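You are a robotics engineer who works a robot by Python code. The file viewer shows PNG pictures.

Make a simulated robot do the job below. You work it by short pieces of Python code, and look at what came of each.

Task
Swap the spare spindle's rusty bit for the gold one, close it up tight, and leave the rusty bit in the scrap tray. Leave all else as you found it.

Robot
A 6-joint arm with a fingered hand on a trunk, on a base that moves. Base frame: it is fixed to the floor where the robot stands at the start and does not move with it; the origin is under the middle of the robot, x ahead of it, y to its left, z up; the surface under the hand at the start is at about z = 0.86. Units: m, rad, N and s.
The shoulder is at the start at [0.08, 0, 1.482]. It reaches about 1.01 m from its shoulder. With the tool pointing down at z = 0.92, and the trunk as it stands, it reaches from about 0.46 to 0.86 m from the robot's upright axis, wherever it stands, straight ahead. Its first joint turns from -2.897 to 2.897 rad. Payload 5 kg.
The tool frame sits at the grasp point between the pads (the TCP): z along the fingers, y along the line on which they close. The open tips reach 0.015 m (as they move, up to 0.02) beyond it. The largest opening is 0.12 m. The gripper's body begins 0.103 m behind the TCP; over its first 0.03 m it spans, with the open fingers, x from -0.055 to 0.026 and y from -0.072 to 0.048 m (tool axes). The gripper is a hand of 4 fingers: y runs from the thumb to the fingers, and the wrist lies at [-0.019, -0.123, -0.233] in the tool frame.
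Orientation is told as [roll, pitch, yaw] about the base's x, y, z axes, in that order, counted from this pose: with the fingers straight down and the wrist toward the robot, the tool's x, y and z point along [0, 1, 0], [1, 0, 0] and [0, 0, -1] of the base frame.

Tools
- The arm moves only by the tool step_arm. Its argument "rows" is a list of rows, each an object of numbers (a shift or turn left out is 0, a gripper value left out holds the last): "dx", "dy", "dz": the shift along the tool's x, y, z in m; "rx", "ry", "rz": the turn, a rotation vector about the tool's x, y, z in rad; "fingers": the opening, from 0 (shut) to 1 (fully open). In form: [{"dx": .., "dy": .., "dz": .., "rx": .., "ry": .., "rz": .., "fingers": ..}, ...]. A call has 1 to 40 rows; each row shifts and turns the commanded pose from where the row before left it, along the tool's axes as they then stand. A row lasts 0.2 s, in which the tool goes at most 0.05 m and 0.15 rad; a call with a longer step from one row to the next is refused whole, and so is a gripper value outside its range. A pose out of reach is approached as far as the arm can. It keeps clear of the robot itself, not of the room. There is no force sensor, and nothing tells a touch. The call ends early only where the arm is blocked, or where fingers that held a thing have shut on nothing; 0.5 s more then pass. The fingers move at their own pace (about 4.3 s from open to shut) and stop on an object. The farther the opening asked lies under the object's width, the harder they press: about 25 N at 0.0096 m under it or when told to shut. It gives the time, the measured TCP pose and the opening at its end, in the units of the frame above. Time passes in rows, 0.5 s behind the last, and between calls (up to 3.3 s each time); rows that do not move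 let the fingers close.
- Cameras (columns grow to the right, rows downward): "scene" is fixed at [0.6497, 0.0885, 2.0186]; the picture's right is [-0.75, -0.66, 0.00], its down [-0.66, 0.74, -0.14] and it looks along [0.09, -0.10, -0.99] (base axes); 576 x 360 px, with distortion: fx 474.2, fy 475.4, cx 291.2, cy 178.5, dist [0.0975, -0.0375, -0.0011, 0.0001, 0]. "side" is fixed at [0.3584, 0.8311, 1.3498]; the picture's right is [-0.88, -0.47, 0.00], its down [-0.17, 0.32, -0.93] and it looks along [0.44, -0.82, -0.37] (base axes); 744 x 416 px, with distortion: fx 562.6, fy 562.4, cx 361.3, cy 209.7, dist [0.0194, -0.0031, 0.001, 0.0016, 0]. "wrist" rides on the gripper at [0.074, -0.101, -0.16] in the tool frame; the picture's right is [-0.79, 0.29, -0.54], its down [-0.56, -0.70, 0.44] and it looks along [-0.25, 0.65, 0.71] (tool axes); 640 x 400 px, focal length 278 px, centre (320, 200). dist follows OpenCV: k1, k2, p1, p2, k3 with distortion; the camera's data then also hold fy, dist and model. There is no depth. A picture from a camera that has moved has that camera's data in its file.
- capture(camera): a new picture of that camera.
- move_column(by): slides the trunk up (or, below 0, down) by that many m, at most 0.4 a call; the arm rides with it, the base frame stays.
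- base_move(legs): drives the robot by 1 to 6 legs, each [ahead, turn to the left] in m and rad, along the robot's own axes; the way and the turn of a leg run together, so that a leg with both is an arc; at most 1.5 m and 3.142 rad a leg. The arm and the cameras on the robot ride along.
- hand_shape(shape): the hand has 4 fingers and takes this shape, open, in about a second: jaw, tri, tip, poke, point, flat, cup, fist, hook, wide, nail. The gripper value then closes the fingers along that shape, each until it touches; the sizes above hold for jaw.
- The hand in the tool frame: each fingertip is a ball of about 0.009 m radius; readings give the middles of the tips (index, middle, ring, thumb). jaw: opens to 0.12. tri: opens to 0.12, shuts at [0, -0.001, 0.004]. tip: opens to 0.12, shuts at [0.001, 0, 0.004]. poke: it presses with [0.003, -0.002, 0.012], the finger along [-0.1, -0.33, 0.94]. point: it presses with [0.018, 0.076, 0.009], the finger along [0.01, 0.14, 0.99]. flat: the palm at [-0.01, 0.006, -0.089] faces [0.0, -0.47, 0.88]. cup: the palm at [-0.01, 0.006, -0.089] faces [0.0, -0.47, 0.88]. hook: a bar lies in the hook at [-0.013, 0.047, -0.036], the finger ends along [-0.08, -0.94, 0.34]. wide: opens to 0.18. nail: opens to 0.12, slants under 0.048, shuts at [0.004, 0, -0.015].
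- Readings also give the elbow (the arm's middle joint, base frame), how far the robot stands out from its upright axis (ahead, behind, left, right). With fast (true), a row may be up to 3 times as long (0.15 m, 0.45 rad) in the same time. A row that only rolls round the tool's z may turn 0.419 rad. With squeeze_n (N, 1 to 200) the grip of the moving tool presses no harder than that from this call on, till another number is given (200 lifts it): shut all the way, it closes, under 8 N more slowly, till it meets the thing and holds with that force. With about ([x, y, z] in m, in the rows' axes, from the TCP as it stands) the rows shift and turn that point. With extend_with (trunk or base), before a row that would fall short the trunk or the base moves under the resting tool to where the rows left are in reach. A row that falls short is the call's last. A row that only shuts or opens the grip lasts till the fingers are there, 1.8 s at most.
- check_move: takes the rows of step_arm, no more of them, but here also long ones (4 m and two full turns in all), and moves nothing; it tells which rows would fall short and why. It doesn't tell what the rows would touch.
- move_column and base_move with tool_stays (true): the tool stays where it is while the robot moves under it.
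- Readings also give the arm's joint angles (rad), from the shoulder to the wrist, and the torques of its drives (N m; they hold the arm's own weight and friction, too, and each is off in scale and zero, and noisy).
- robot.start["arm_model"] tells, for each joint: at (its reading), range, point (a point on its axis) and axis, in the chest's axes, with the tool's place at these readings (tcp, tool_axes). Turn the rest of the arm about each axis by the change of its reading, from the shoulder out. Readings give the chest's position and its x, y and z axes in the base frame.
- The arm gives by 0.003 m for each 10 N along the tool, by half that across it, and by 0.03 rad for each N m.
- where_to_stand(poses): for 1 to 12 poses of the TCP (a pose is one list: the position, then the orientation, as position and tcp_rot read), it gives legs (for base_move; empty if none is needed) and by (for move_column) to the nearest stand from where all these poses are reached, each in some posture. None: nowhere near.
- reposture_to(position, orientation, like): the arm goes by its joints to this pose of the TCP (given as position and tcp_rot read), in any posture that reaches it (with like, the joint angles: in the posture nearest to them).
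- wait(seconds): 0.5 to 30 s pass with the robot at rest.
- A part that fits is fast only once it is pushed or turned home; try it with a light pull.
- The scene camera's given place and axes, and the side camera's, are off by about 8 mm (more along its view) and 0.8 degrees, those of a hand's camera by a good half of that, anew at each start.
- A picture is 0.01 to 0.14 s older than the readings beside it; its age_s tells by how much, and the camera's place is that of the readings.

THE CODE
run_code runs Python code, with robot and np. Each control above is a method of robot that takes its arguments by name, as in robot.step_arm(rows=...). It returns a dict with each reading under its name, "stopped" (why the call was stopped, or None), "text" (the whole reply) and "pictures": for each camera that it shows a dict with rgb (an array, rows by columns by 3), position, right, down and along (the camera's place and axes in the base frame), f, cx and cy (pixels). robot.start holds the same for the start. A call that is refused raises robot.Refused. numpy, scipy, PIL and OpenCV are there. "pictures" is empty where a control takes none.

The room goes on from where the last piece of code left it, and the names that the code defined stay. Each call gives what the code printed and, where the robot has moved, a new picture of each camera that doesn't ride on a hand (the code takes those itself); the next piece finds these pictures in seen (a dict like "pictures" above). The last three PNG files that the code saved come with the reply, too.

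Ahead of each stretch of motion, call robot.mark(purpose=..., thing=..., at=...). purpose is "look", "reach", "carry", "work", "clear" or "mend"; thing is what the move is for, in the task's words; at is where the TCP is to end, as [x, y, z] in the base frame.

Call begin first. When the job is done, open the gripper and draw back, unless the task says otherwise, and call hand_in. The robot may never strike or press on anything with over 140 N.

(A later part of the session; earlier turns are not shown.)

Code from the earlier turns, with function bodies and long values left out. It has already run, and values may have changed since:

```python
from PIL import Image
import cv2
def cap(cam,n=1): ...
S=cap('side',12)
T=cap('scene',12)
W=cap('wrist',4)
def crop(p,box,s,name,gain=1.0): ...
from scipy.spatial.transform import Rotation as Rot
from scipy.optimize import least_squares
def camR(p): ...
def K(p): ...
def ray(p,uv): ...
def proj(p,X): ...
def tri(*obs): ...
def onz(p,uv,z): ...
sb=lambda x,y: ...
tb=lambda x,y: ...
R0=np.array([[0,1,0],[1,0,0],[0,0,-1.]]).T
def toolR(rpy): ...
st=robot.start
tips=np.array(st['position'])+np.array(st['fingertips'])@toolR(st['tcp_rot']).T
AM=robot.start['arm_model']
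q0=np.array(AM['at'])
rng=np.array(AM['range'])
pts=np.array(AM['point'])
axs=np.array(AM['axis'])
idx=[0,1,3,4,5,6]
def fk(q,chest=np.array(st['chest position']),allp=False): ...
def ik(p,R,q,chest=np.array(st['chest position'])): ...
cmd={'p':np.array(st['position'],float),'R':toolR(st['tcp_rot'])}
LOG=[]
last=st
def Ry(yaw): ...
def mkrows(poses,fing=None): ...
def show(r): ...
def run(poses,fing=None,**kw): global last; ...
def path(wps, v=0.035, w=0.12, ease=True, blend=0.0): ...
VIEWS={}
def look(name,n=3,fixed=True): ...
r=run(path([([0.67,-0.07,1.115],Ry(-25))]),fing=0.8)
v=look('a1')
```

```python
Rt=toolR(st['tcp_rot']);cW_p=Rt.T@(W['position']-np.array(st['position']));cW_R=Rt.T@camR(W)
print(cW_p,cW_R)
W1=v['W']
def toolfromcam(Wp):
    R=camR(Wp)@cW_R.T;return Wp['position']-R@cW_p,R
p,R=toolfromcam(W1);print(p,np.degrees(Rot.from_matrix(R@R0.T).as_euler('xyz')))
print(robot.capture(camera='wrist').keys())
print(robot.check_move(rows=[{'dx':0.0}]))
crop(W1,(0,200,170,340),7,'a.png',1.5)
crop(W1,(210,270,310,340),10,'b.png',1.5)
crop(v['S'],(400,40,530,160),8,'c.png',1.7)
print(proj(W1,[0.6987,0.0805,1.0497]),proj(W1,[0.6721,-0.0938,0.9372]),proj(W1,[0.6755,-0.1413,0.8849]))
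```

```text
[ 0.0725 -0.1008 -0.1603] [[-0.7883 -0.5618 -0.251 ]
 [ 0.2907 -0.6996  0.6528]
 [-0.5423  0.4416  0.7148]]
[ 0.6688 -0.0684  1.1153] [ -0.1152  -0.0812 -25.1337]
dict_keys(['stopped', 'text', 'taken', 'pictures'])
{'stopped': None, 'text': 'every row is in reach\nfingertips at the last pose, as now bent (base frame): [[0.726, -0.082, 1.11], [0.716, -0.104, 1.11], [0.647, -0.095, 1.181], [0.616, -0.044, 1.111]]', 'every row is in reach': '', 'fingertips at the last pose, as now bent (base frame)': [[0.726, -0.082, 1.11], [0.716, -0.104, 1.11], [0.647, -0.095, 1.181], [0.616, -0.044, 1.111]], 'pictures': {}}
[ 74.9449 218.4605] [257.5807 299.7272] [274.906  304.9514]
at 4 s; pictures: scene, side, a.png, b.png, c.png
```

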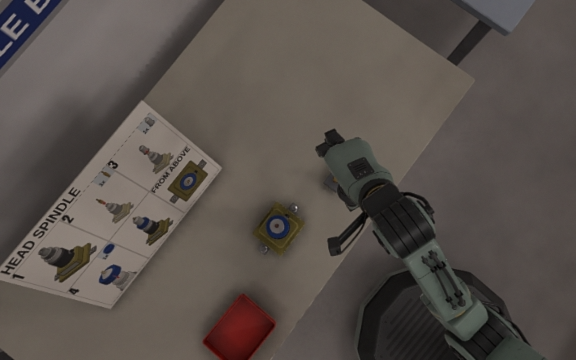

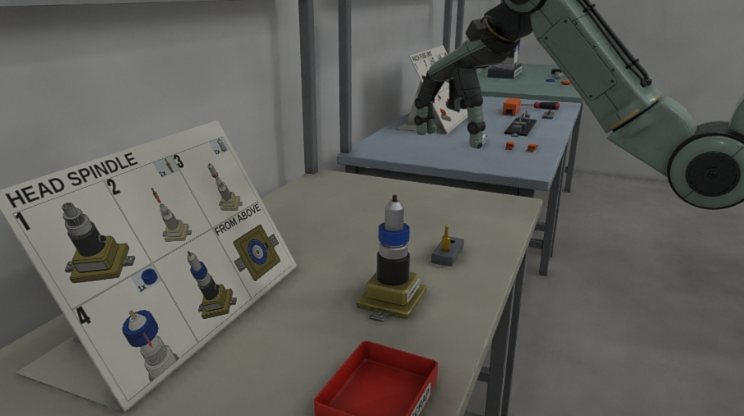

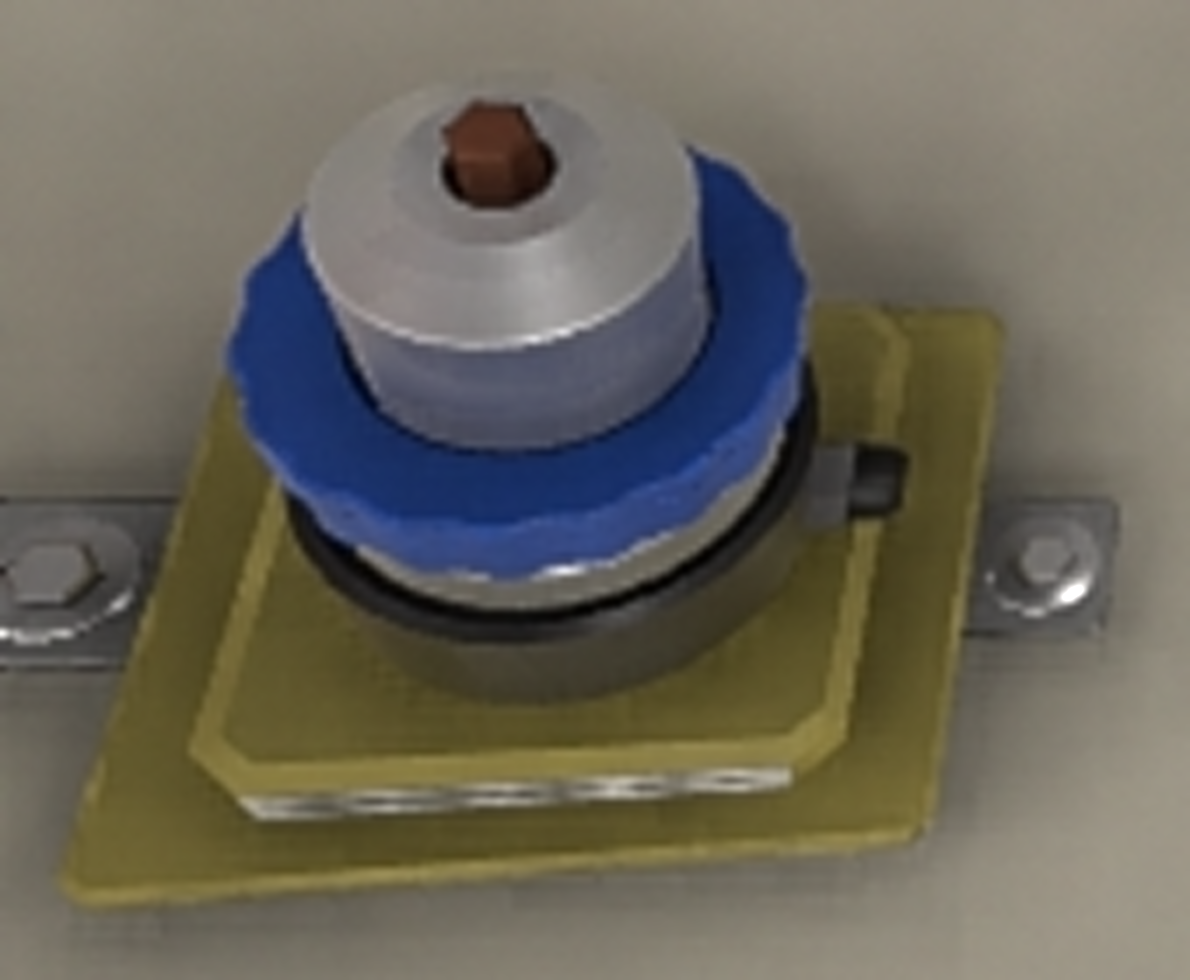

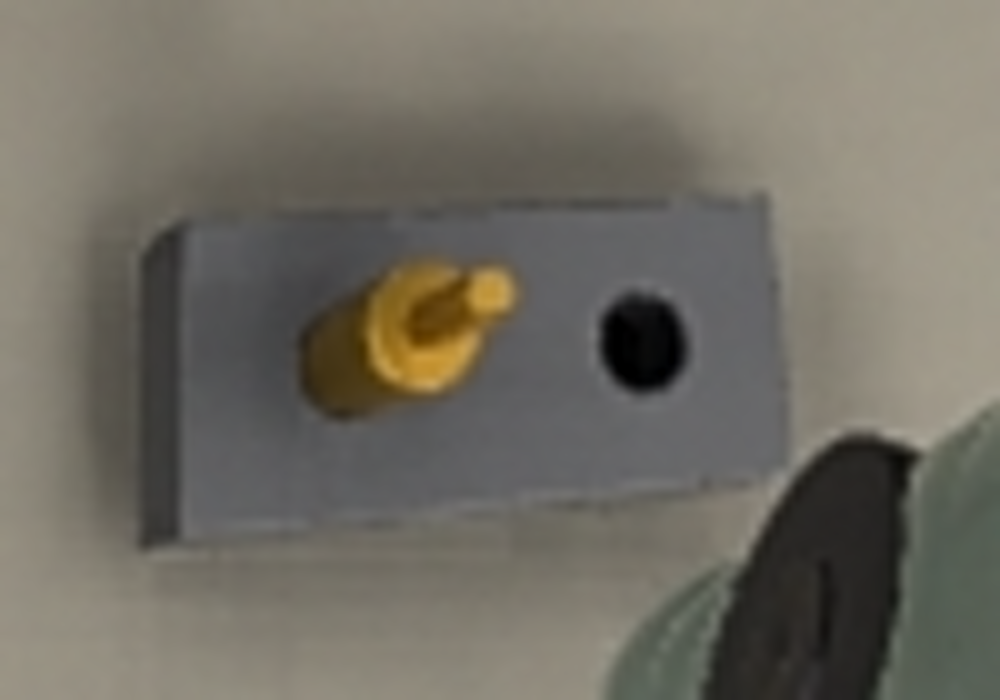

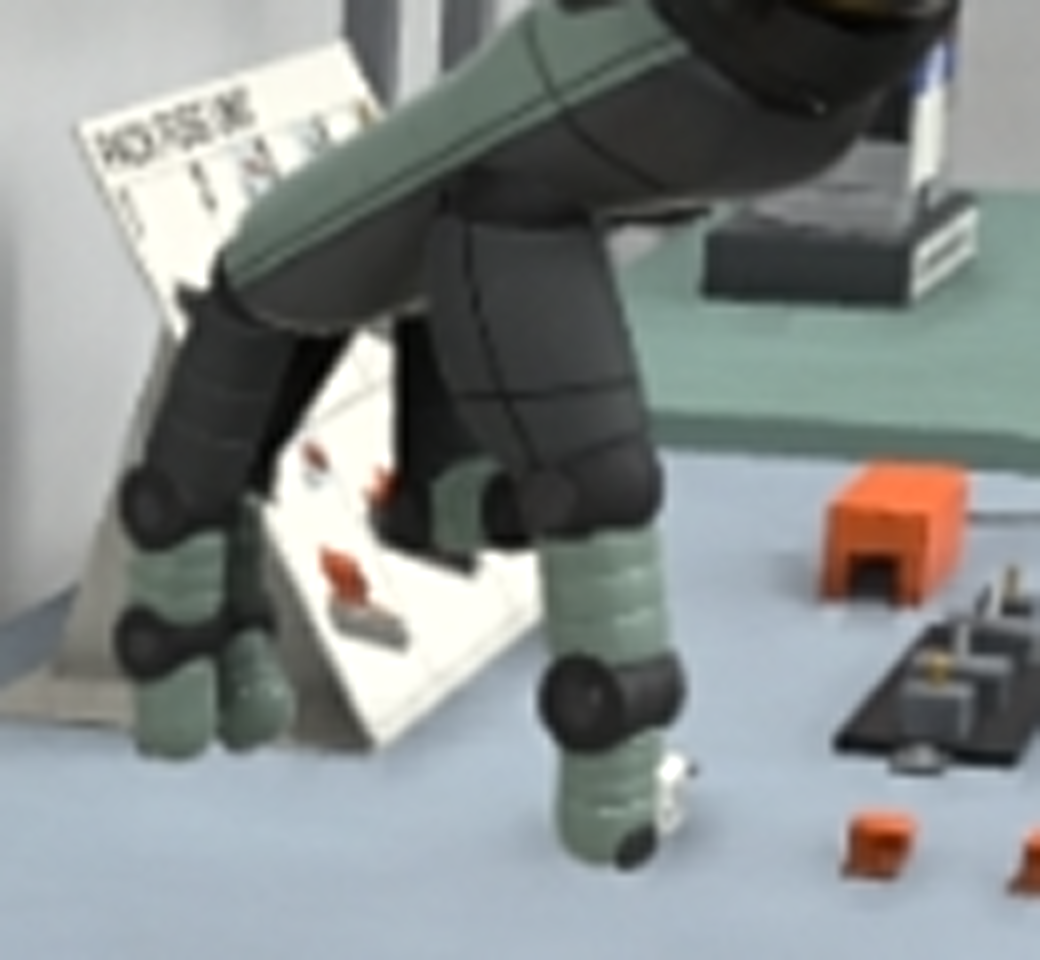

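```python
r=run(path([([0.697,0.081,1.085],Ry(-65))],v=0.03))
v=look('a2');crop(v['W'],(0,0,640,400),2,'a.png',1.4)
def allposes(v):
    r=v['r'];p,R=toolfromcam(v['W']);pf,Rf=fk(np.array(r['joint angles']),np.array(r['chest position']))
    e=lambda R:np.degrees(Rot.from_matrix(R@R0.T).as_euler('xyz')).round(2)
    print('read',np.array(r['position']),np.degrees(r['tcp_rot']).round(2),'\ncam ',p,e(R),'\nfk  ',pf,e(Rf))
    Rt=toolR(r['tcp_rot']);print('cam in tool',Rt.T@(v['W']['position']-np.array(r['position'])))
for k in VIEWS: allposes(VIEWS[k])
crop(v['W'],(190,240,350,400),7,'b.png',1.5)
crop(v['S'],(330,60,470,250),6,'c.png',1.7)
```

```text
t 6.1 pos [0.6969, 0.0808, 1.0845] rot [ -0.11  -0.34 -64.97] w 0.0988 stopped None | err mm [-0.1 -0.2 -0.5]
   tips [[0.0117, 0.0565, 0.0056], [-0.0121, 0.0569, 0.0048], [-0.0322, -0.0089, -0.0657], [-0.0005, -0.0587, 0.0039]] tq [-0.77, 22.89, -1.12, 9.22, -1.21, 0.4, 0.16]
read [ 0.6184 -0.4404  1.161 ] [ 0.   -0.06 -0.06] 
cam  [ 0.6184 -0.4404  1.161 ] [ 0.   -0.06 -0.06] 
fk   [ 0.6176 -0.44    1.1604] [ 0.02 -0.01 -0.01]
cam in tool [ 0.0725 -0.1008 -0.1603]
read [ 0.6675 -0.069   1.1157] [ -0.17   0.06 -24.92] 
cam  [ 0.6688 -0.0684  1.1153] [ -0.12  -0.08 -25.13] 
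fk   [ 0.6679 -0.0697  1.1156] [ -0.15  -0.08 -25.  ]
cam in tool [ 0.0738 -0.0999 -0.1597]
read [0.6969 0.0808 1.0845] [ -0.11  -0.34 -64.97] 
cam  [0.6984 0.0812 1.0839] [ -0.07  -0.24 -65.16] 
fk   [0.6964 0.0816 1.0843] [ -0.05  -0.27 -65.09]
cam in tool [ 0.0742 -0.1    -0.16  ]
at 6 s; pictures: scene, side, a.png, b.png, c.png
```

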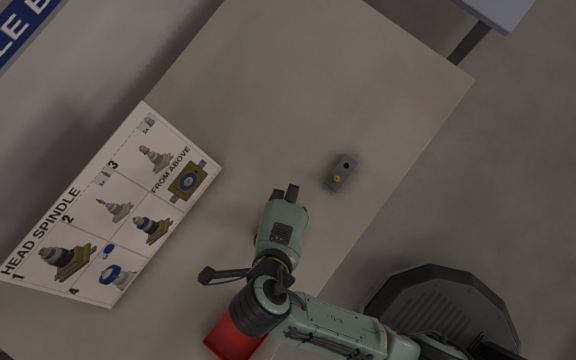

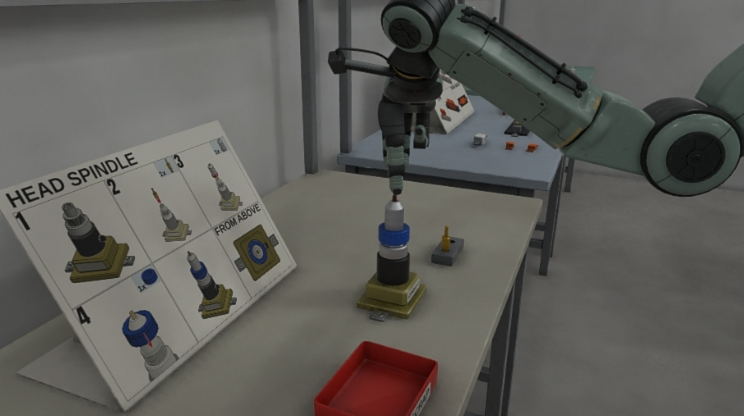

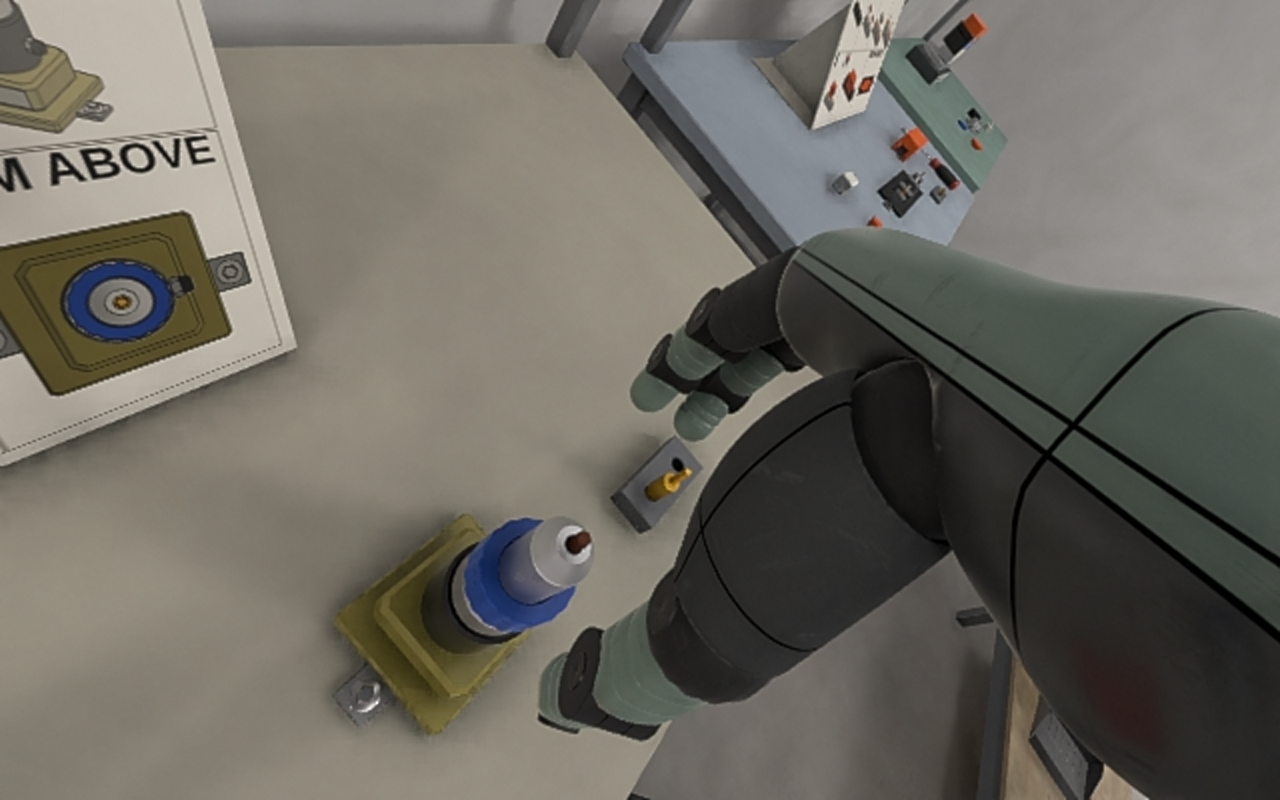

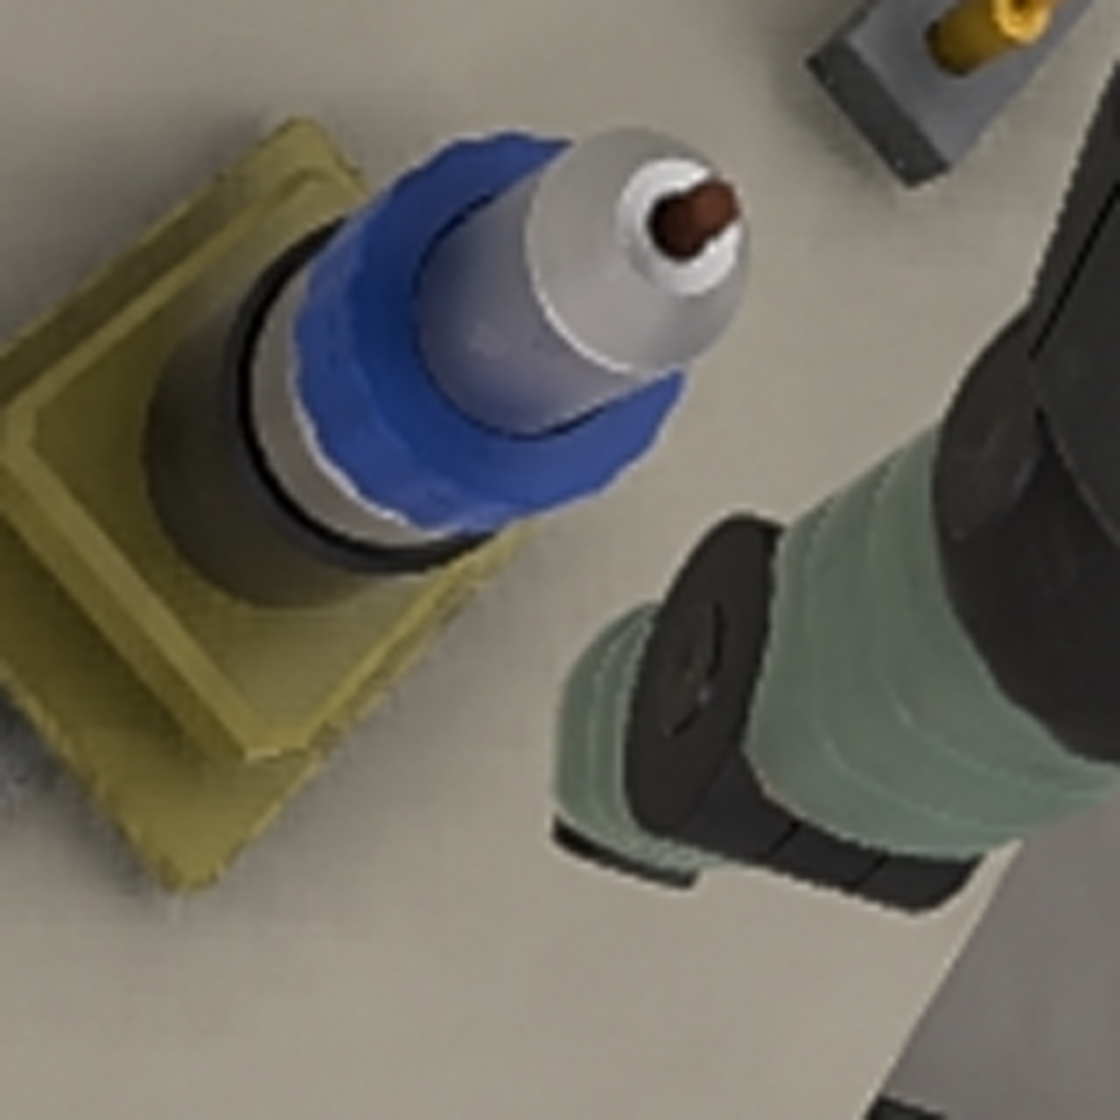

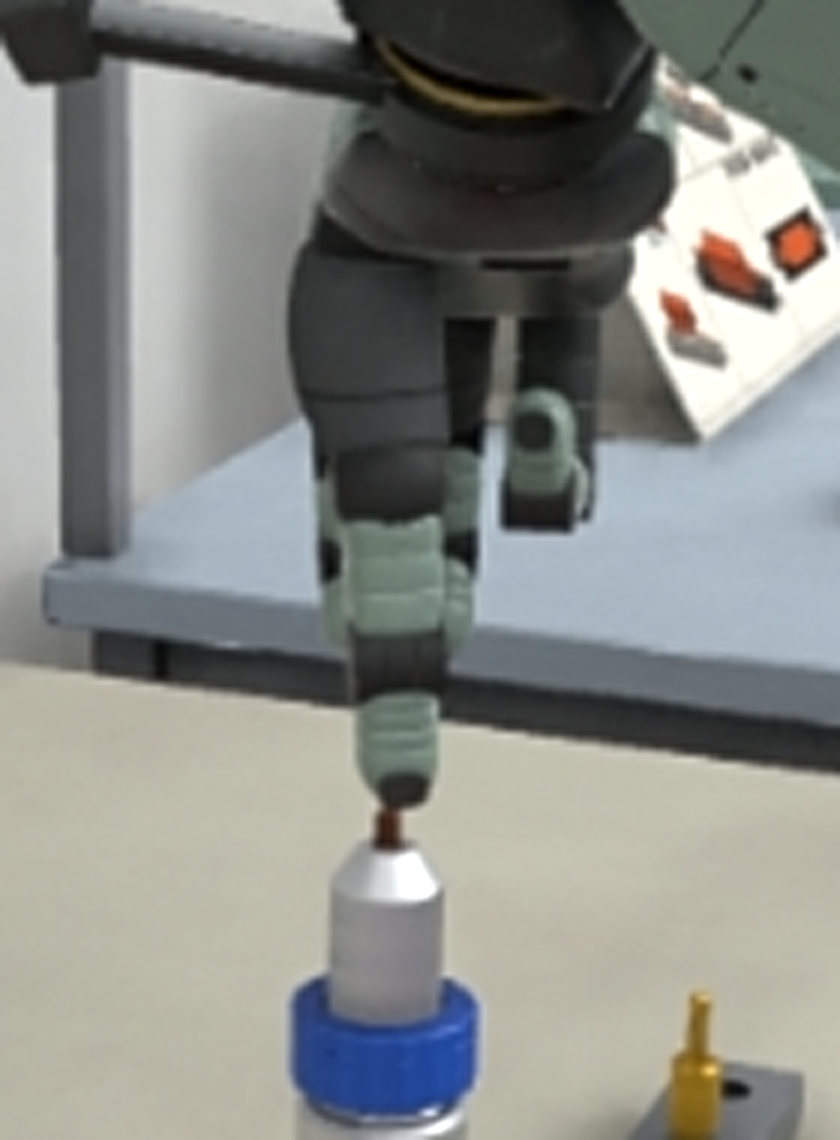

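```python
def tile(items,name,h=12,s=12,cols=4,gain=1.6):
    ts=[]
    for lab,p,uv in items:
        a=p['fl'] if 'fl' in p else p['rgb'].astype(float)
        n=2*h*s
        M=np.array([[1/s,0,uv[0]-h+0.5/s-0.5],[0,1/s,uv[1]-h+0.5/s-0.5]])
        t=cv2.warpAffine(a,M,(n,n),flags=cv2.INTER_CUBIC|cv2.WARP_INVERSE_MAP)
        t=np.ascontiguousarray(np.clip(t*gain,0,255).astype(np.uint8))
        cv2.drawMarker(t,(n//2,n//2),(0,255,0),cv2.MARKER_CROSS,2*s,1)
        cv2.putText(t,lab,(3,14),0,0.5,(255,0,0),1);cv2.rectangle(t,(0,0),(n-1,n-1),(255,255,255),1);ts.append(t)
    while len(ts)%cols: ts.append(np.zeros_like(ts[0]))
    Image.fromarray(np.vstack([np.hstack(ts[i:i+cols]) for i in range(0,len(ts),cols)])).save(name)
OBS={
 'rtip':{'S':(394.75,195.0),'T':(276.75,225.8),'a1':(69.7,219.0),'a2':(292.2,269.4)},
 'gtip':{'S':(446.6,225.9),'T':(336.9,178.1),'a1':(259.1,299.2),'a2':(343.7,236.3)},
 'hole':{'S':(452.25,241.6),'T':(346.4,165.5),'start':(35.7,167.7),'a1':(274.4,304.2),'a2':(339,232.2)},
 'boltA':{'S':(379.5,313.5),'T':(263.5,249.1),'a1':(7.3,282.0),'a2':(183.5,347.3)},
 'boltB':{'T':(294,208.4),'a1':(149.2,279.4)},
 'card':{'S':(297,265),'T':(222.3,168),'a1':(147,146),'a2':(148.7,174)},
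 'cardc':{'S':(257.7,251.8),'T':(188,181.5),'a1':(85,86),'a2':(60.7,151)},
 'post':{'S':(309,174.5),'start':(325.5,123),'a1':(369,126.5),'a2':(284,28.7)},
}
def pic(k): return {'S':S,'T':T}.get(k) or VIEWS[k]['W']
it=[(n+' '+k,pic(k),uv) for n in OBS for k,uv in OBS[n].items()]
tile(it[:16],'a.png');tile(it[16:],'b.png')
```

```text
at 6 s; pictures: a.png, b.png
```

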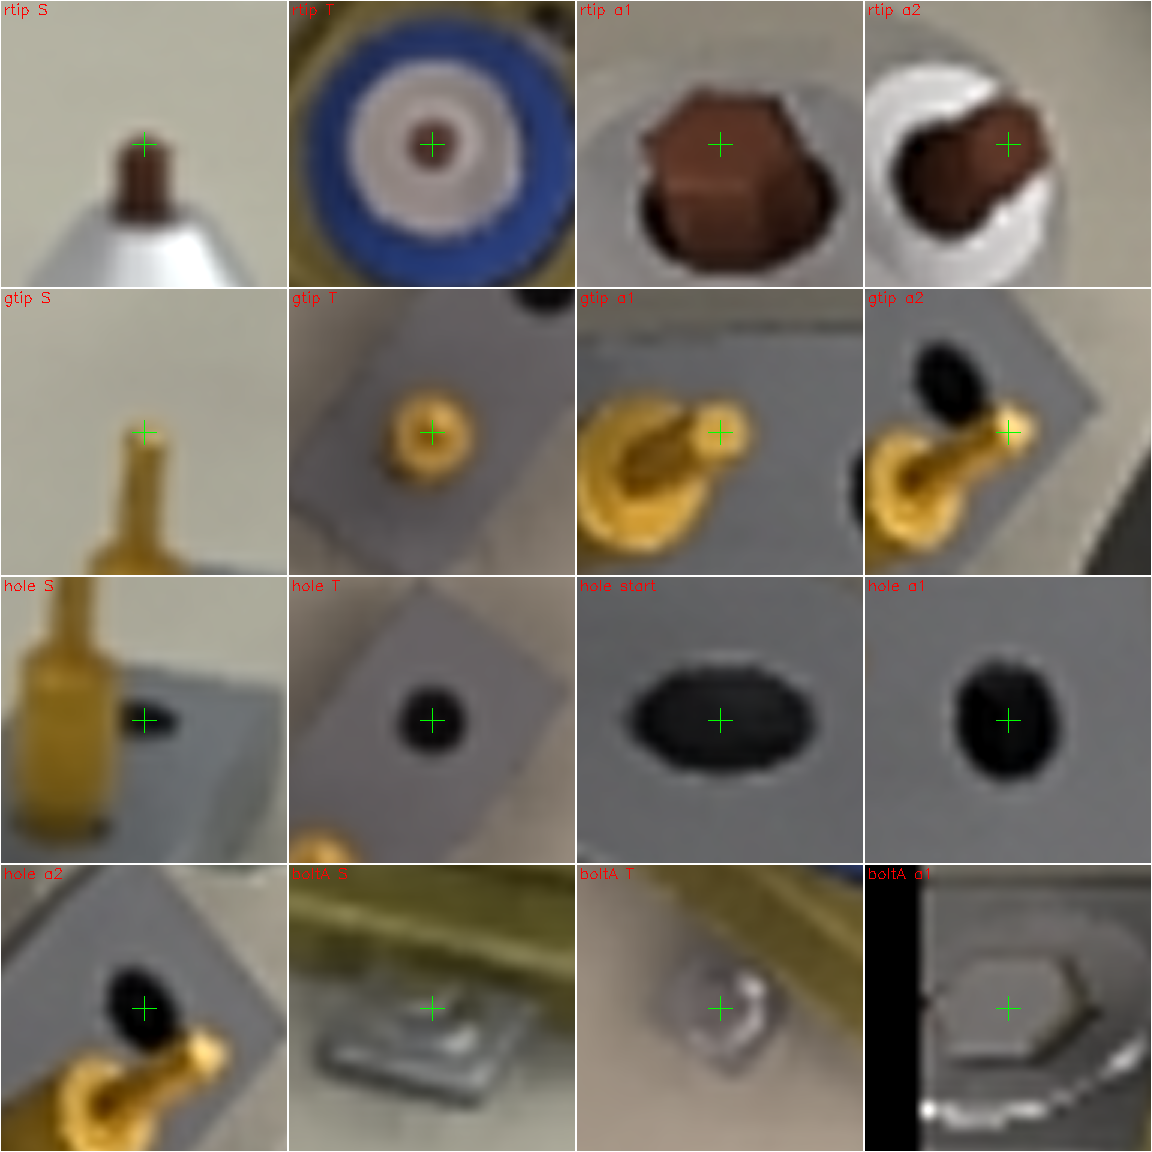

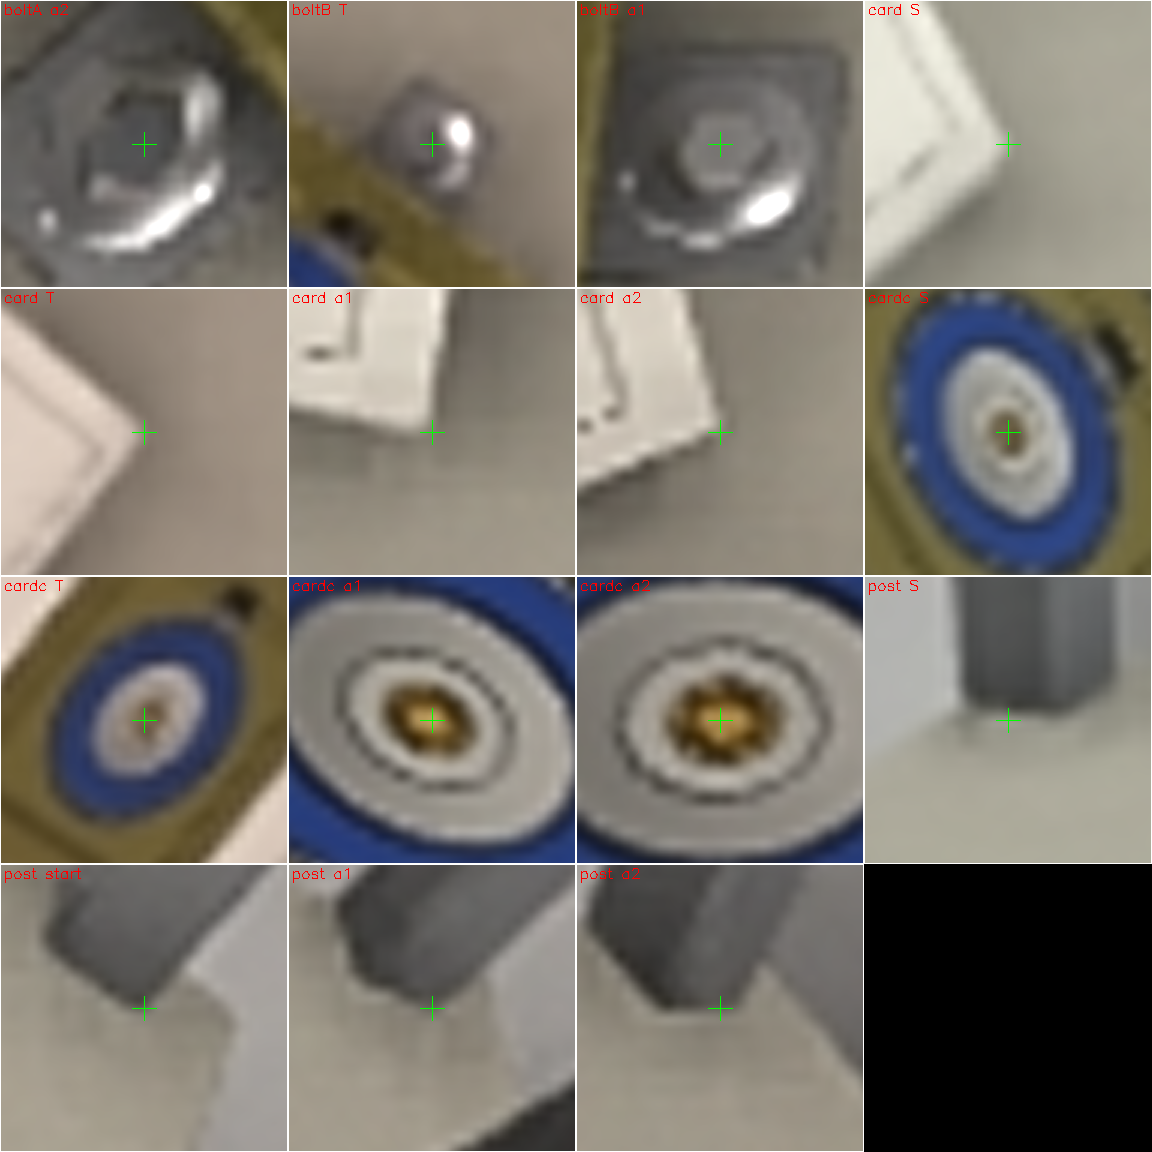

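```python
OBS['post']={'S':(317.8,171.5),'start':(325.5,123),'a1':(369,126.5),'a2':(285,28.8)}
OBS['rtip']['a1']=(69.5,218.6);OBS['rtip']['a2']=(292.2,269.1);OBS['hole']['a2']=(338.8,232.3);OBS['gtip']['a2']=(343.9,236.2)
OBS['cardc']['T']=(188.4,181.5);OBS['cardc']['a1']=(84.7,85.9);OBS['boltA']['a1']=(7.0,281.6)
OBS['tcorner']={'S':(542.5,199),'T':(475.3,80.5),'start':(250,371.5),'a1':(442.5,360.5)}
SIG={'tcorner':1.0,'post':0.6,'boltA':0.5,'boltB':0.5}
# fingertips: (view, cam, finger, uv, sigma)
FT=[('a1','W',0,(325,195.7),0.8),('a1','W',1,(347,210),0.8),
    ('a1','S',0,(400+172/8,40+722/8),0.6),('a1','S',1,(400+252/8,40+714/8),0.6),('a1','S',3,(400+606/8,40+824/8),0.6),
    ('a2','S',3,(330+398/6,60+772/6),0.6),('start','S',3,(470+670/7,578/7),0.6)]
def pert(p,d):
    q={k:x for k,x in p.items()};R=camR(p)@Rot.from_rotvec(d[3:]).as_matrix()
    q['position']=np.array(p['position'])+d[:3];q['right'],q['down'],q['along']=R.T;return q
def withpose(p,pos,R):
    q=dict(p);q['position']=pos;q['right'],q['down'],q['along']=R.T;return q
def BA(verbose=True):
    global CAL,PT,Sc,Tc,TP
    names=list(OBS);vs=list(VIEWS)
    X0=np.array([tri(*[(pic(k),uv) for k,uv in OBS[n].items()])[0] for n in names])
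    nom_p=np.array([0.074,-0.1006,-0.16])
    def unpack(x):
        Sc=pert(S,x[0:6]);Tc=pert(T,x[6:12])
        np_=nom_p+x[12:15];nR=cW_R@Rot.from_rotvec(x[15:18]).as_matrix()
        tp=np_+x[18:21];tR=nR@Rot.from_rotvec(x[21:24]).as_matrix()
        TP={}
        for i,k in enumerate(vs):
            d=x[24+6*i:30+6*i];r=VIEWS[k]['r'];TP[k]=(np.array(r['position'])+d[:3],Rot.from_rotvec(d[3:]).as_matrix()@toolR(r['tcp_rot']))
        return Sc,Tc,(np_,nR,tp,tR),TP,X0+x[24+6*len(vs):].reshape(-1,3)
    def f(x,pr=False):
        Sc,Tc,(np_,nR,tp,tR),TP,X=unpack(x)
        res=[x[0:3]/0.008,x[3:6]/0.012,x[6:9]/0.008,x[9:12]/0.012,x[12:15]/0.0004,x[15:18]/0.003,x[18:21]/0.004,x[21:24]/0.007]
        C={'S':Sc,'T':Tc}
        for i,k in enumerate(vs):
            d=x[24+6*i:30+6*i];res+=[d[:3]/0.0006,d[3:]/0.002]
            p,R=TP[k];Wp=VIEWS[k]['W']
            res+=[(p+R@np_-Wp['position'])/0.0005,Rot.from_matrix((R@nR).T@camR(Wp)).as_rotvec()/0.0015]
            C[k]=withpose(Wp,p+R@tp,R@tR)
            if pr: print(k,'pose d',(d[:3]*1e3).round(1),np.degrees(d[3:]).round(2),'camres',(res[-2]*.5).round(1),np.degrees(res[-1]*0.0015).round(2))
        for n,Xi in zip(names,X):
            e={k:proj(C[k],Xi)-uv for k,uv in OBS[n].items()}
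            res+=[a/SIG.get(n,0.3) for a in e.values()]
            if pr: print(n,Xi,{k:tuple(a.round(1).tolist()) for k,a in e.items()})
        for k,c,i,uv,s in FT:
            p,R=TP[k];e=proj(C[k if c=='W' else c],p+R@np.array(VIEWS[k]['r']['fingertips'][i]))-uv;res.append(e/s)
            if pr: print(k,c,i,e.round(1))
        return np.concatenate(res)
    s=least_squares(f,np.zeros(24+6*len(vs)+3*len(names)),x_scale=0.001,loss='soft_l1',f_scale=2)
    Sc,Tc,CAL,TP,X=unpack(s.x);PT=dict(zip(names,X))
    sd=np.sqrt(np.diag(np.linalg.inv(s.jac.T@s.jac)))
    if verbose: f(s.x,True)
    print('cost',s.cost,'S',s.x[:6],'T',s.x[6:12],'W',s.x[18:24],'sd',sd[18:24],'rtip sd',sd[24+6*len(vs):][:3])
BA()
```

```text
start pose d [-0.3 -0.5 -0.1] [0.03 0.04 0.09] camres [ 0.   0.5 -0.3] [ 0.02  0.05 -0.03]
a1 pose d [ 0.7 -0.4  0. ] [-0.04 -0.11 -0.08] camres [0.1 0.1 0.1] [0.02 0.   0.04]
a2 pose d [-0.  -0.1 -0. ] [ 0.04  0.   -0.06] camres [-0.4  0.1  0.1] [-0.06 -0.04  0.01]
rtip [0.6986 0.0813 1.0472] {'S': (0.0, 0.3), 'T': (-0.1, 0.1), 'a1': (0.1, -0.2), 'a2': (0.2, 0.2)}
gtip [ 0.673  -0.0982  0.9325] {'S': (0.2, -0.0), 'T': (0.3, -0.5), 'a1': (-0.5, -0.1), 'a2': (0.1, -0.1)}
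hole [ 0.6765 -0.1442  0.8803] {'S': (-0.4, 0.1), 'T': (-0.1, 0.3), 'start': (-0.0, -0.0), 'a1': (0.3, 0.1), 'a2': (0.1, -0.0)}
boltA [0.6933 0.1418 0.8704] {'S': (-0.5, -0.6), 'T': (-0.1, -0.1), 'a1': (0.3, 0.6), 'a2': (-0.4, 0.3)}
boltB [0.703  0.0205 0.8749] {'T': (-0.2, 0.3), 'a1': (0.2, 0.0)}
card [0.9031 0.0624 0.8666] {'S': (0.1, 0.3), 'T': (0.2, -0.1), 'a1': (-0.2, -0.2), 'a2': (0.1, -0.3)}
cardc [0.9287 0.1409 0.9223] {'S': (-0.0, -0.0), 'T': (-0.1, 0.1), 'a1': (0.0, -0.0), 'a2': (0.0, 0.1)}
post [ 1.1877 -0.4567  0.8601] {'S': (-0.1, -0.4), 'start': (-0.6, 0.5), 'a1': (0.4, 0.2), 'a2': (-0.4, -0.3)}
tcorner [ 0.5784 -0.5315  0.8579] {'S': (0.7, 0.6), 'T': (-0.1, -0.7), 'start': (-0.3, -0.3), 'a1': (0.5, -0.1)}
a1 W 0 [-0.9  0. ]
a1 W 1 [-0.6  0.5]
a1 S 0 [0.3 0.9]
a1 S 1 [ 0.1 -0.5]
a1 S 3 [-0.2 -0.3]
a2 S 3 [ 0.4 -0.9]
start S 3 [-0.1 -0.5]
cost 25.655973196995596 S [-0.0024 -0.0039 -0.0004 -0.0032 -0.0021 -0.001 ] T [ 0.0034  0.004   0.0154  0.0005  0.0031 -0.0056] W [-0.0025  0.0007  0.0013 -0.0002 -0.0013  0.0025] sd [0.0009 0.0011 0.001  0.0031 0.0022 0.0025] rtip sd [0.0006 0.0009 0.0009]
at 6 s; pictures: none, as the robot has not moved
```

```python
def toolpose(v):
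    r=v['r'];Wp=v['W'];np_,nR,tp,tR=CAL
    R1=toolR(r['tcp_rot']);R2=camR(Wp)@nR.T
    R=R1@Rot.from_rotvec(Rot.from_matrix(R1.T@R2).as_rotvec()*0.6).as_matrix()
    return 0.45*np.array(r['position'])+0.55*(Wp['position']-R@np_),R
def cams(v):
    p,R=toolpose(v);o={'W':withpose(v['W'],p+R@CAL[2],R@CAL[3])}
    if 'S' in v: o['S']=withpose(v['S'],Sc['position'],camR(Sc));o['T']=withpose(v['T'],Tc['position'],camR(Tc))
    return o
def circ(c,r,n=48):
    a=np.linspace(0,2*np.pi,n,endpoint=False);return np.array(c)+r*np.c_[np.cos(a),np.sin(a),0*a]
def overlay(p,box,s,name,sets,gain=1.6):
    a=p['fl'][box[1]:box[3],box[0]:box[2]]
    a=np.ascontiguousarray(np.clip(cv2.resize(a,None,fx=s,fy=s,interpolation=cv2.INTER_CUBIC)*gain,0,255).astype(np.uint8))
    cols=[(255,0,0),(0,255,0),(255,255,0),(0,255,255),(255,0,255),(255,128,0)]
    for j,X in enumerate(sets):
        for u in np.atleast_2d(proj(p,X)):
            cv2.circle(a,(int((u[0]-box[0])*s),int((u[1]-box[1])*s)),2,cols[j%6],-1)
    Image.fromarray(a).save(name)
AX=np.array([0.6984,0.0812])
cs=lambda L,ax=None:[circ([*(AX if ax is None else ax),z],r) for z,r in L]
L=[(0.992,0.025),(0.970,0.025),(1.028,0.0147),(1.038,0.008),(0.992,0.0155)]
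C=cams(VIEWS['a2'])
overlay(C['W'],(200,245,310,345),10,'a.png',cs(L));overlay(C['S'],(360,185,430,275),12,'b.png',cs(L));overlay(cams(VIEWS['a1'])['W'],(20,200,140,310),9,'c.png',cs(L))
```

```text
at 6 s; pictures: a.png, b.png, c.png
```

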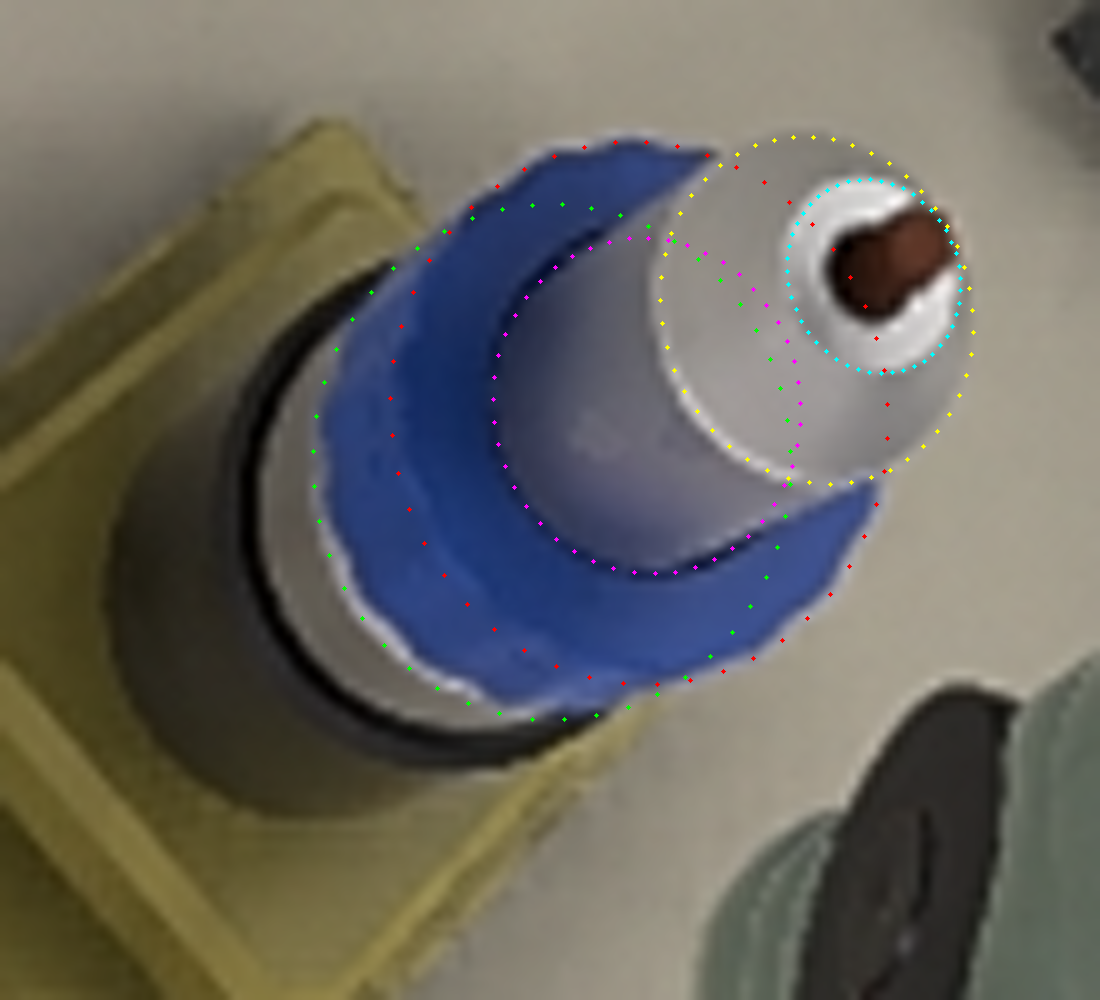

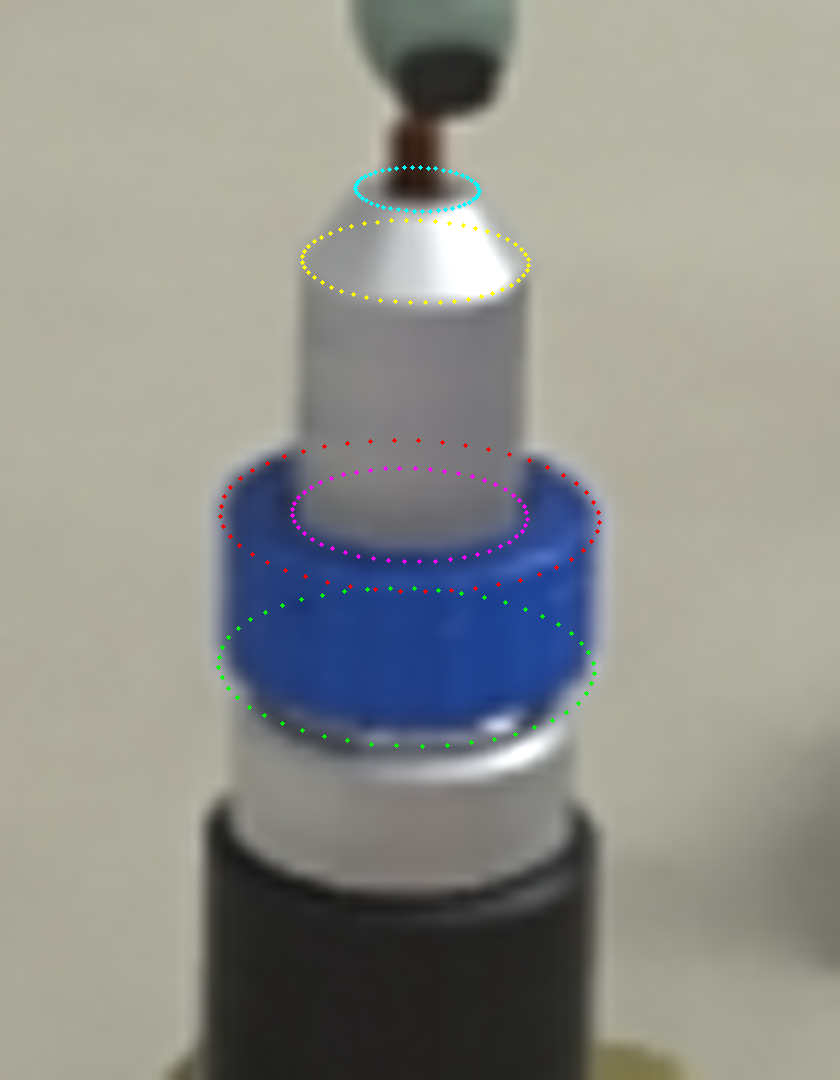

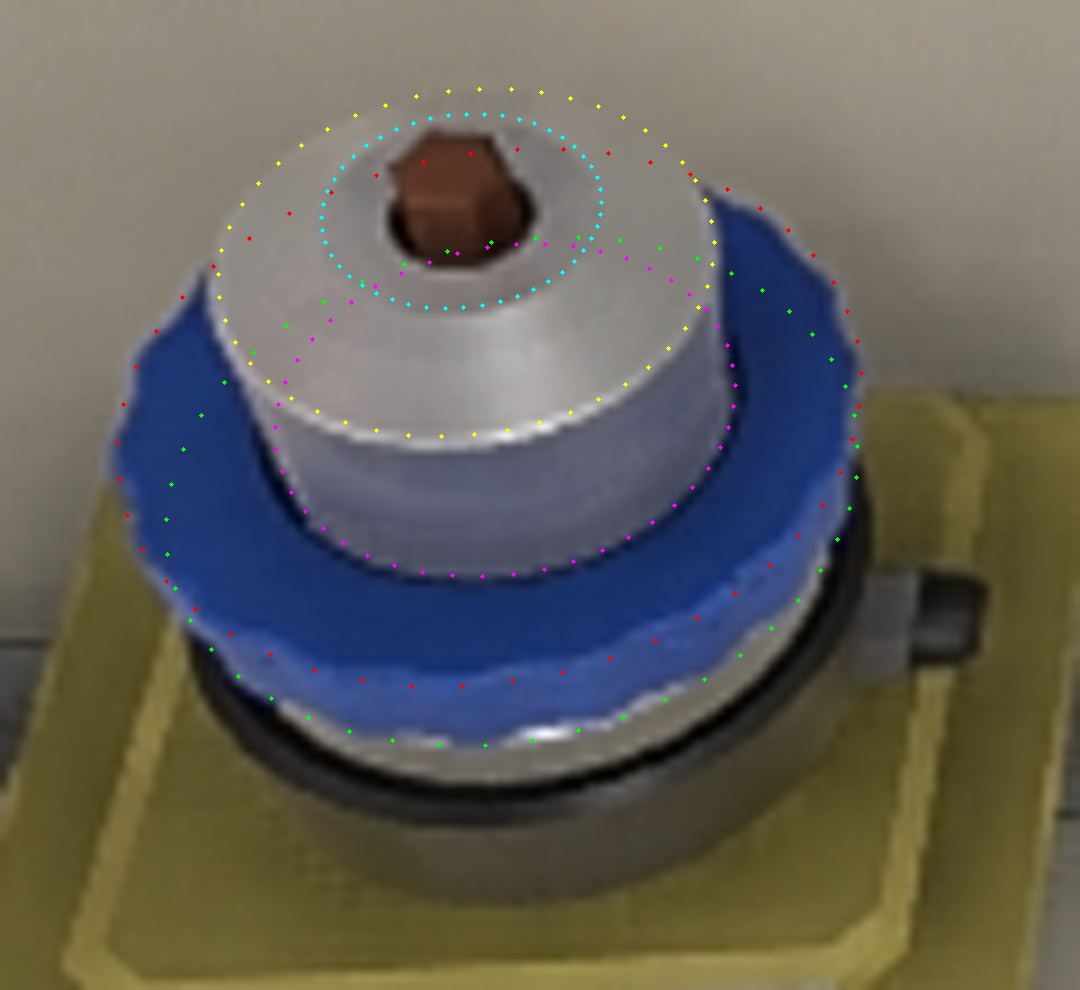

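```python
def hold(n=1): return [(cmd['p'].copy(),cmd['R'])]*n
ps=path([([*AX,0.987],Ry(-80))],v=0.025)
r=run(ps,fing=0.56)
v=look('a3')
r=run(hold(1),fing=0.0,squeeze_n=25)
v=look('g1');C=cams(v)
overlay(C['W'],(200,180,440,380),5,'a.png',cs(L));crop(C['S'],(330,130,470,280),7,'b.png',1.7)
print(r['text'])
```

```text
t 7.8 pos [0.6975, 0.0814, 0.9857] rot [ -0.17   0.   -79.87] w 0.0668 stopped None | err mm [-0.9  0.2 -1.3]
   tips [[0.0117, 0.0421, 0.0049], [-0.0123, 0.0417, 0.0057], [-0.0322, -0.0089, -0.0657], [-0.0002, -0.0439, 0.005]] tq [0.37, 22.47, -0.13, 9.5, -1.37, -0.13, 0.11]
t 9.7 pos [0.6971, 0.0801, 0.9864] rot [  0.    -0.06 -79.7 ] w 0.0389 stopped None | err mm [-1.3 -1.1 -0.6]
   tips [[0.0119, 0.0304, 0.0055], [-0.0114, 0.0276, 0.0051], [-0.0317, -0.008, -0.0719], [0.0, -0.0311, 0.0034]] tq [-1.15, 23.39, -0.58, 10.47, -0.74, -0.22, 0.17]
time_s: 9.7
position: [0.6971, 0.0801, 0.9864]
tcp_rot: [0.0, -0.001, -1.391]
width: 0.0389
shape: tri
fingertips: [[0.0119, 0.0304, 0.0055], [-0.0114, 0.0276, 0.0051], [-0.0317, -0.008, -0.0719], [0.0, -0.0311, 0.0034]]
joint angles: [-0.333, 0.628, 0.0, 1.187, -0.67, -1.859, 1.541]
joint torques: [-1.15, 23.39, -0.58, 10.47, -0.74, -0.22, 0.17]
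elbow: [0.3377, 0.0857, 1.1755]
joints allow a turn about the tool's z of: [0.698, -3.491]
trunk travel left (down, up): [-0.761, 0.079]
robot x, y, heading: [-0.0027, 0.0004, 0.002]
stands out: [0.766, 0.296, 0.338, 0.338]
chest position: [-0.0002, -0.0007, 1.4808]
chest axes: [[1.0, -0.0001, -0.0001], [0.0001, 1.0, 0.0003], [0.0001, -0.0003, 1.0]]
at 10 s; pictures: scene, side, a.png, b.png
```

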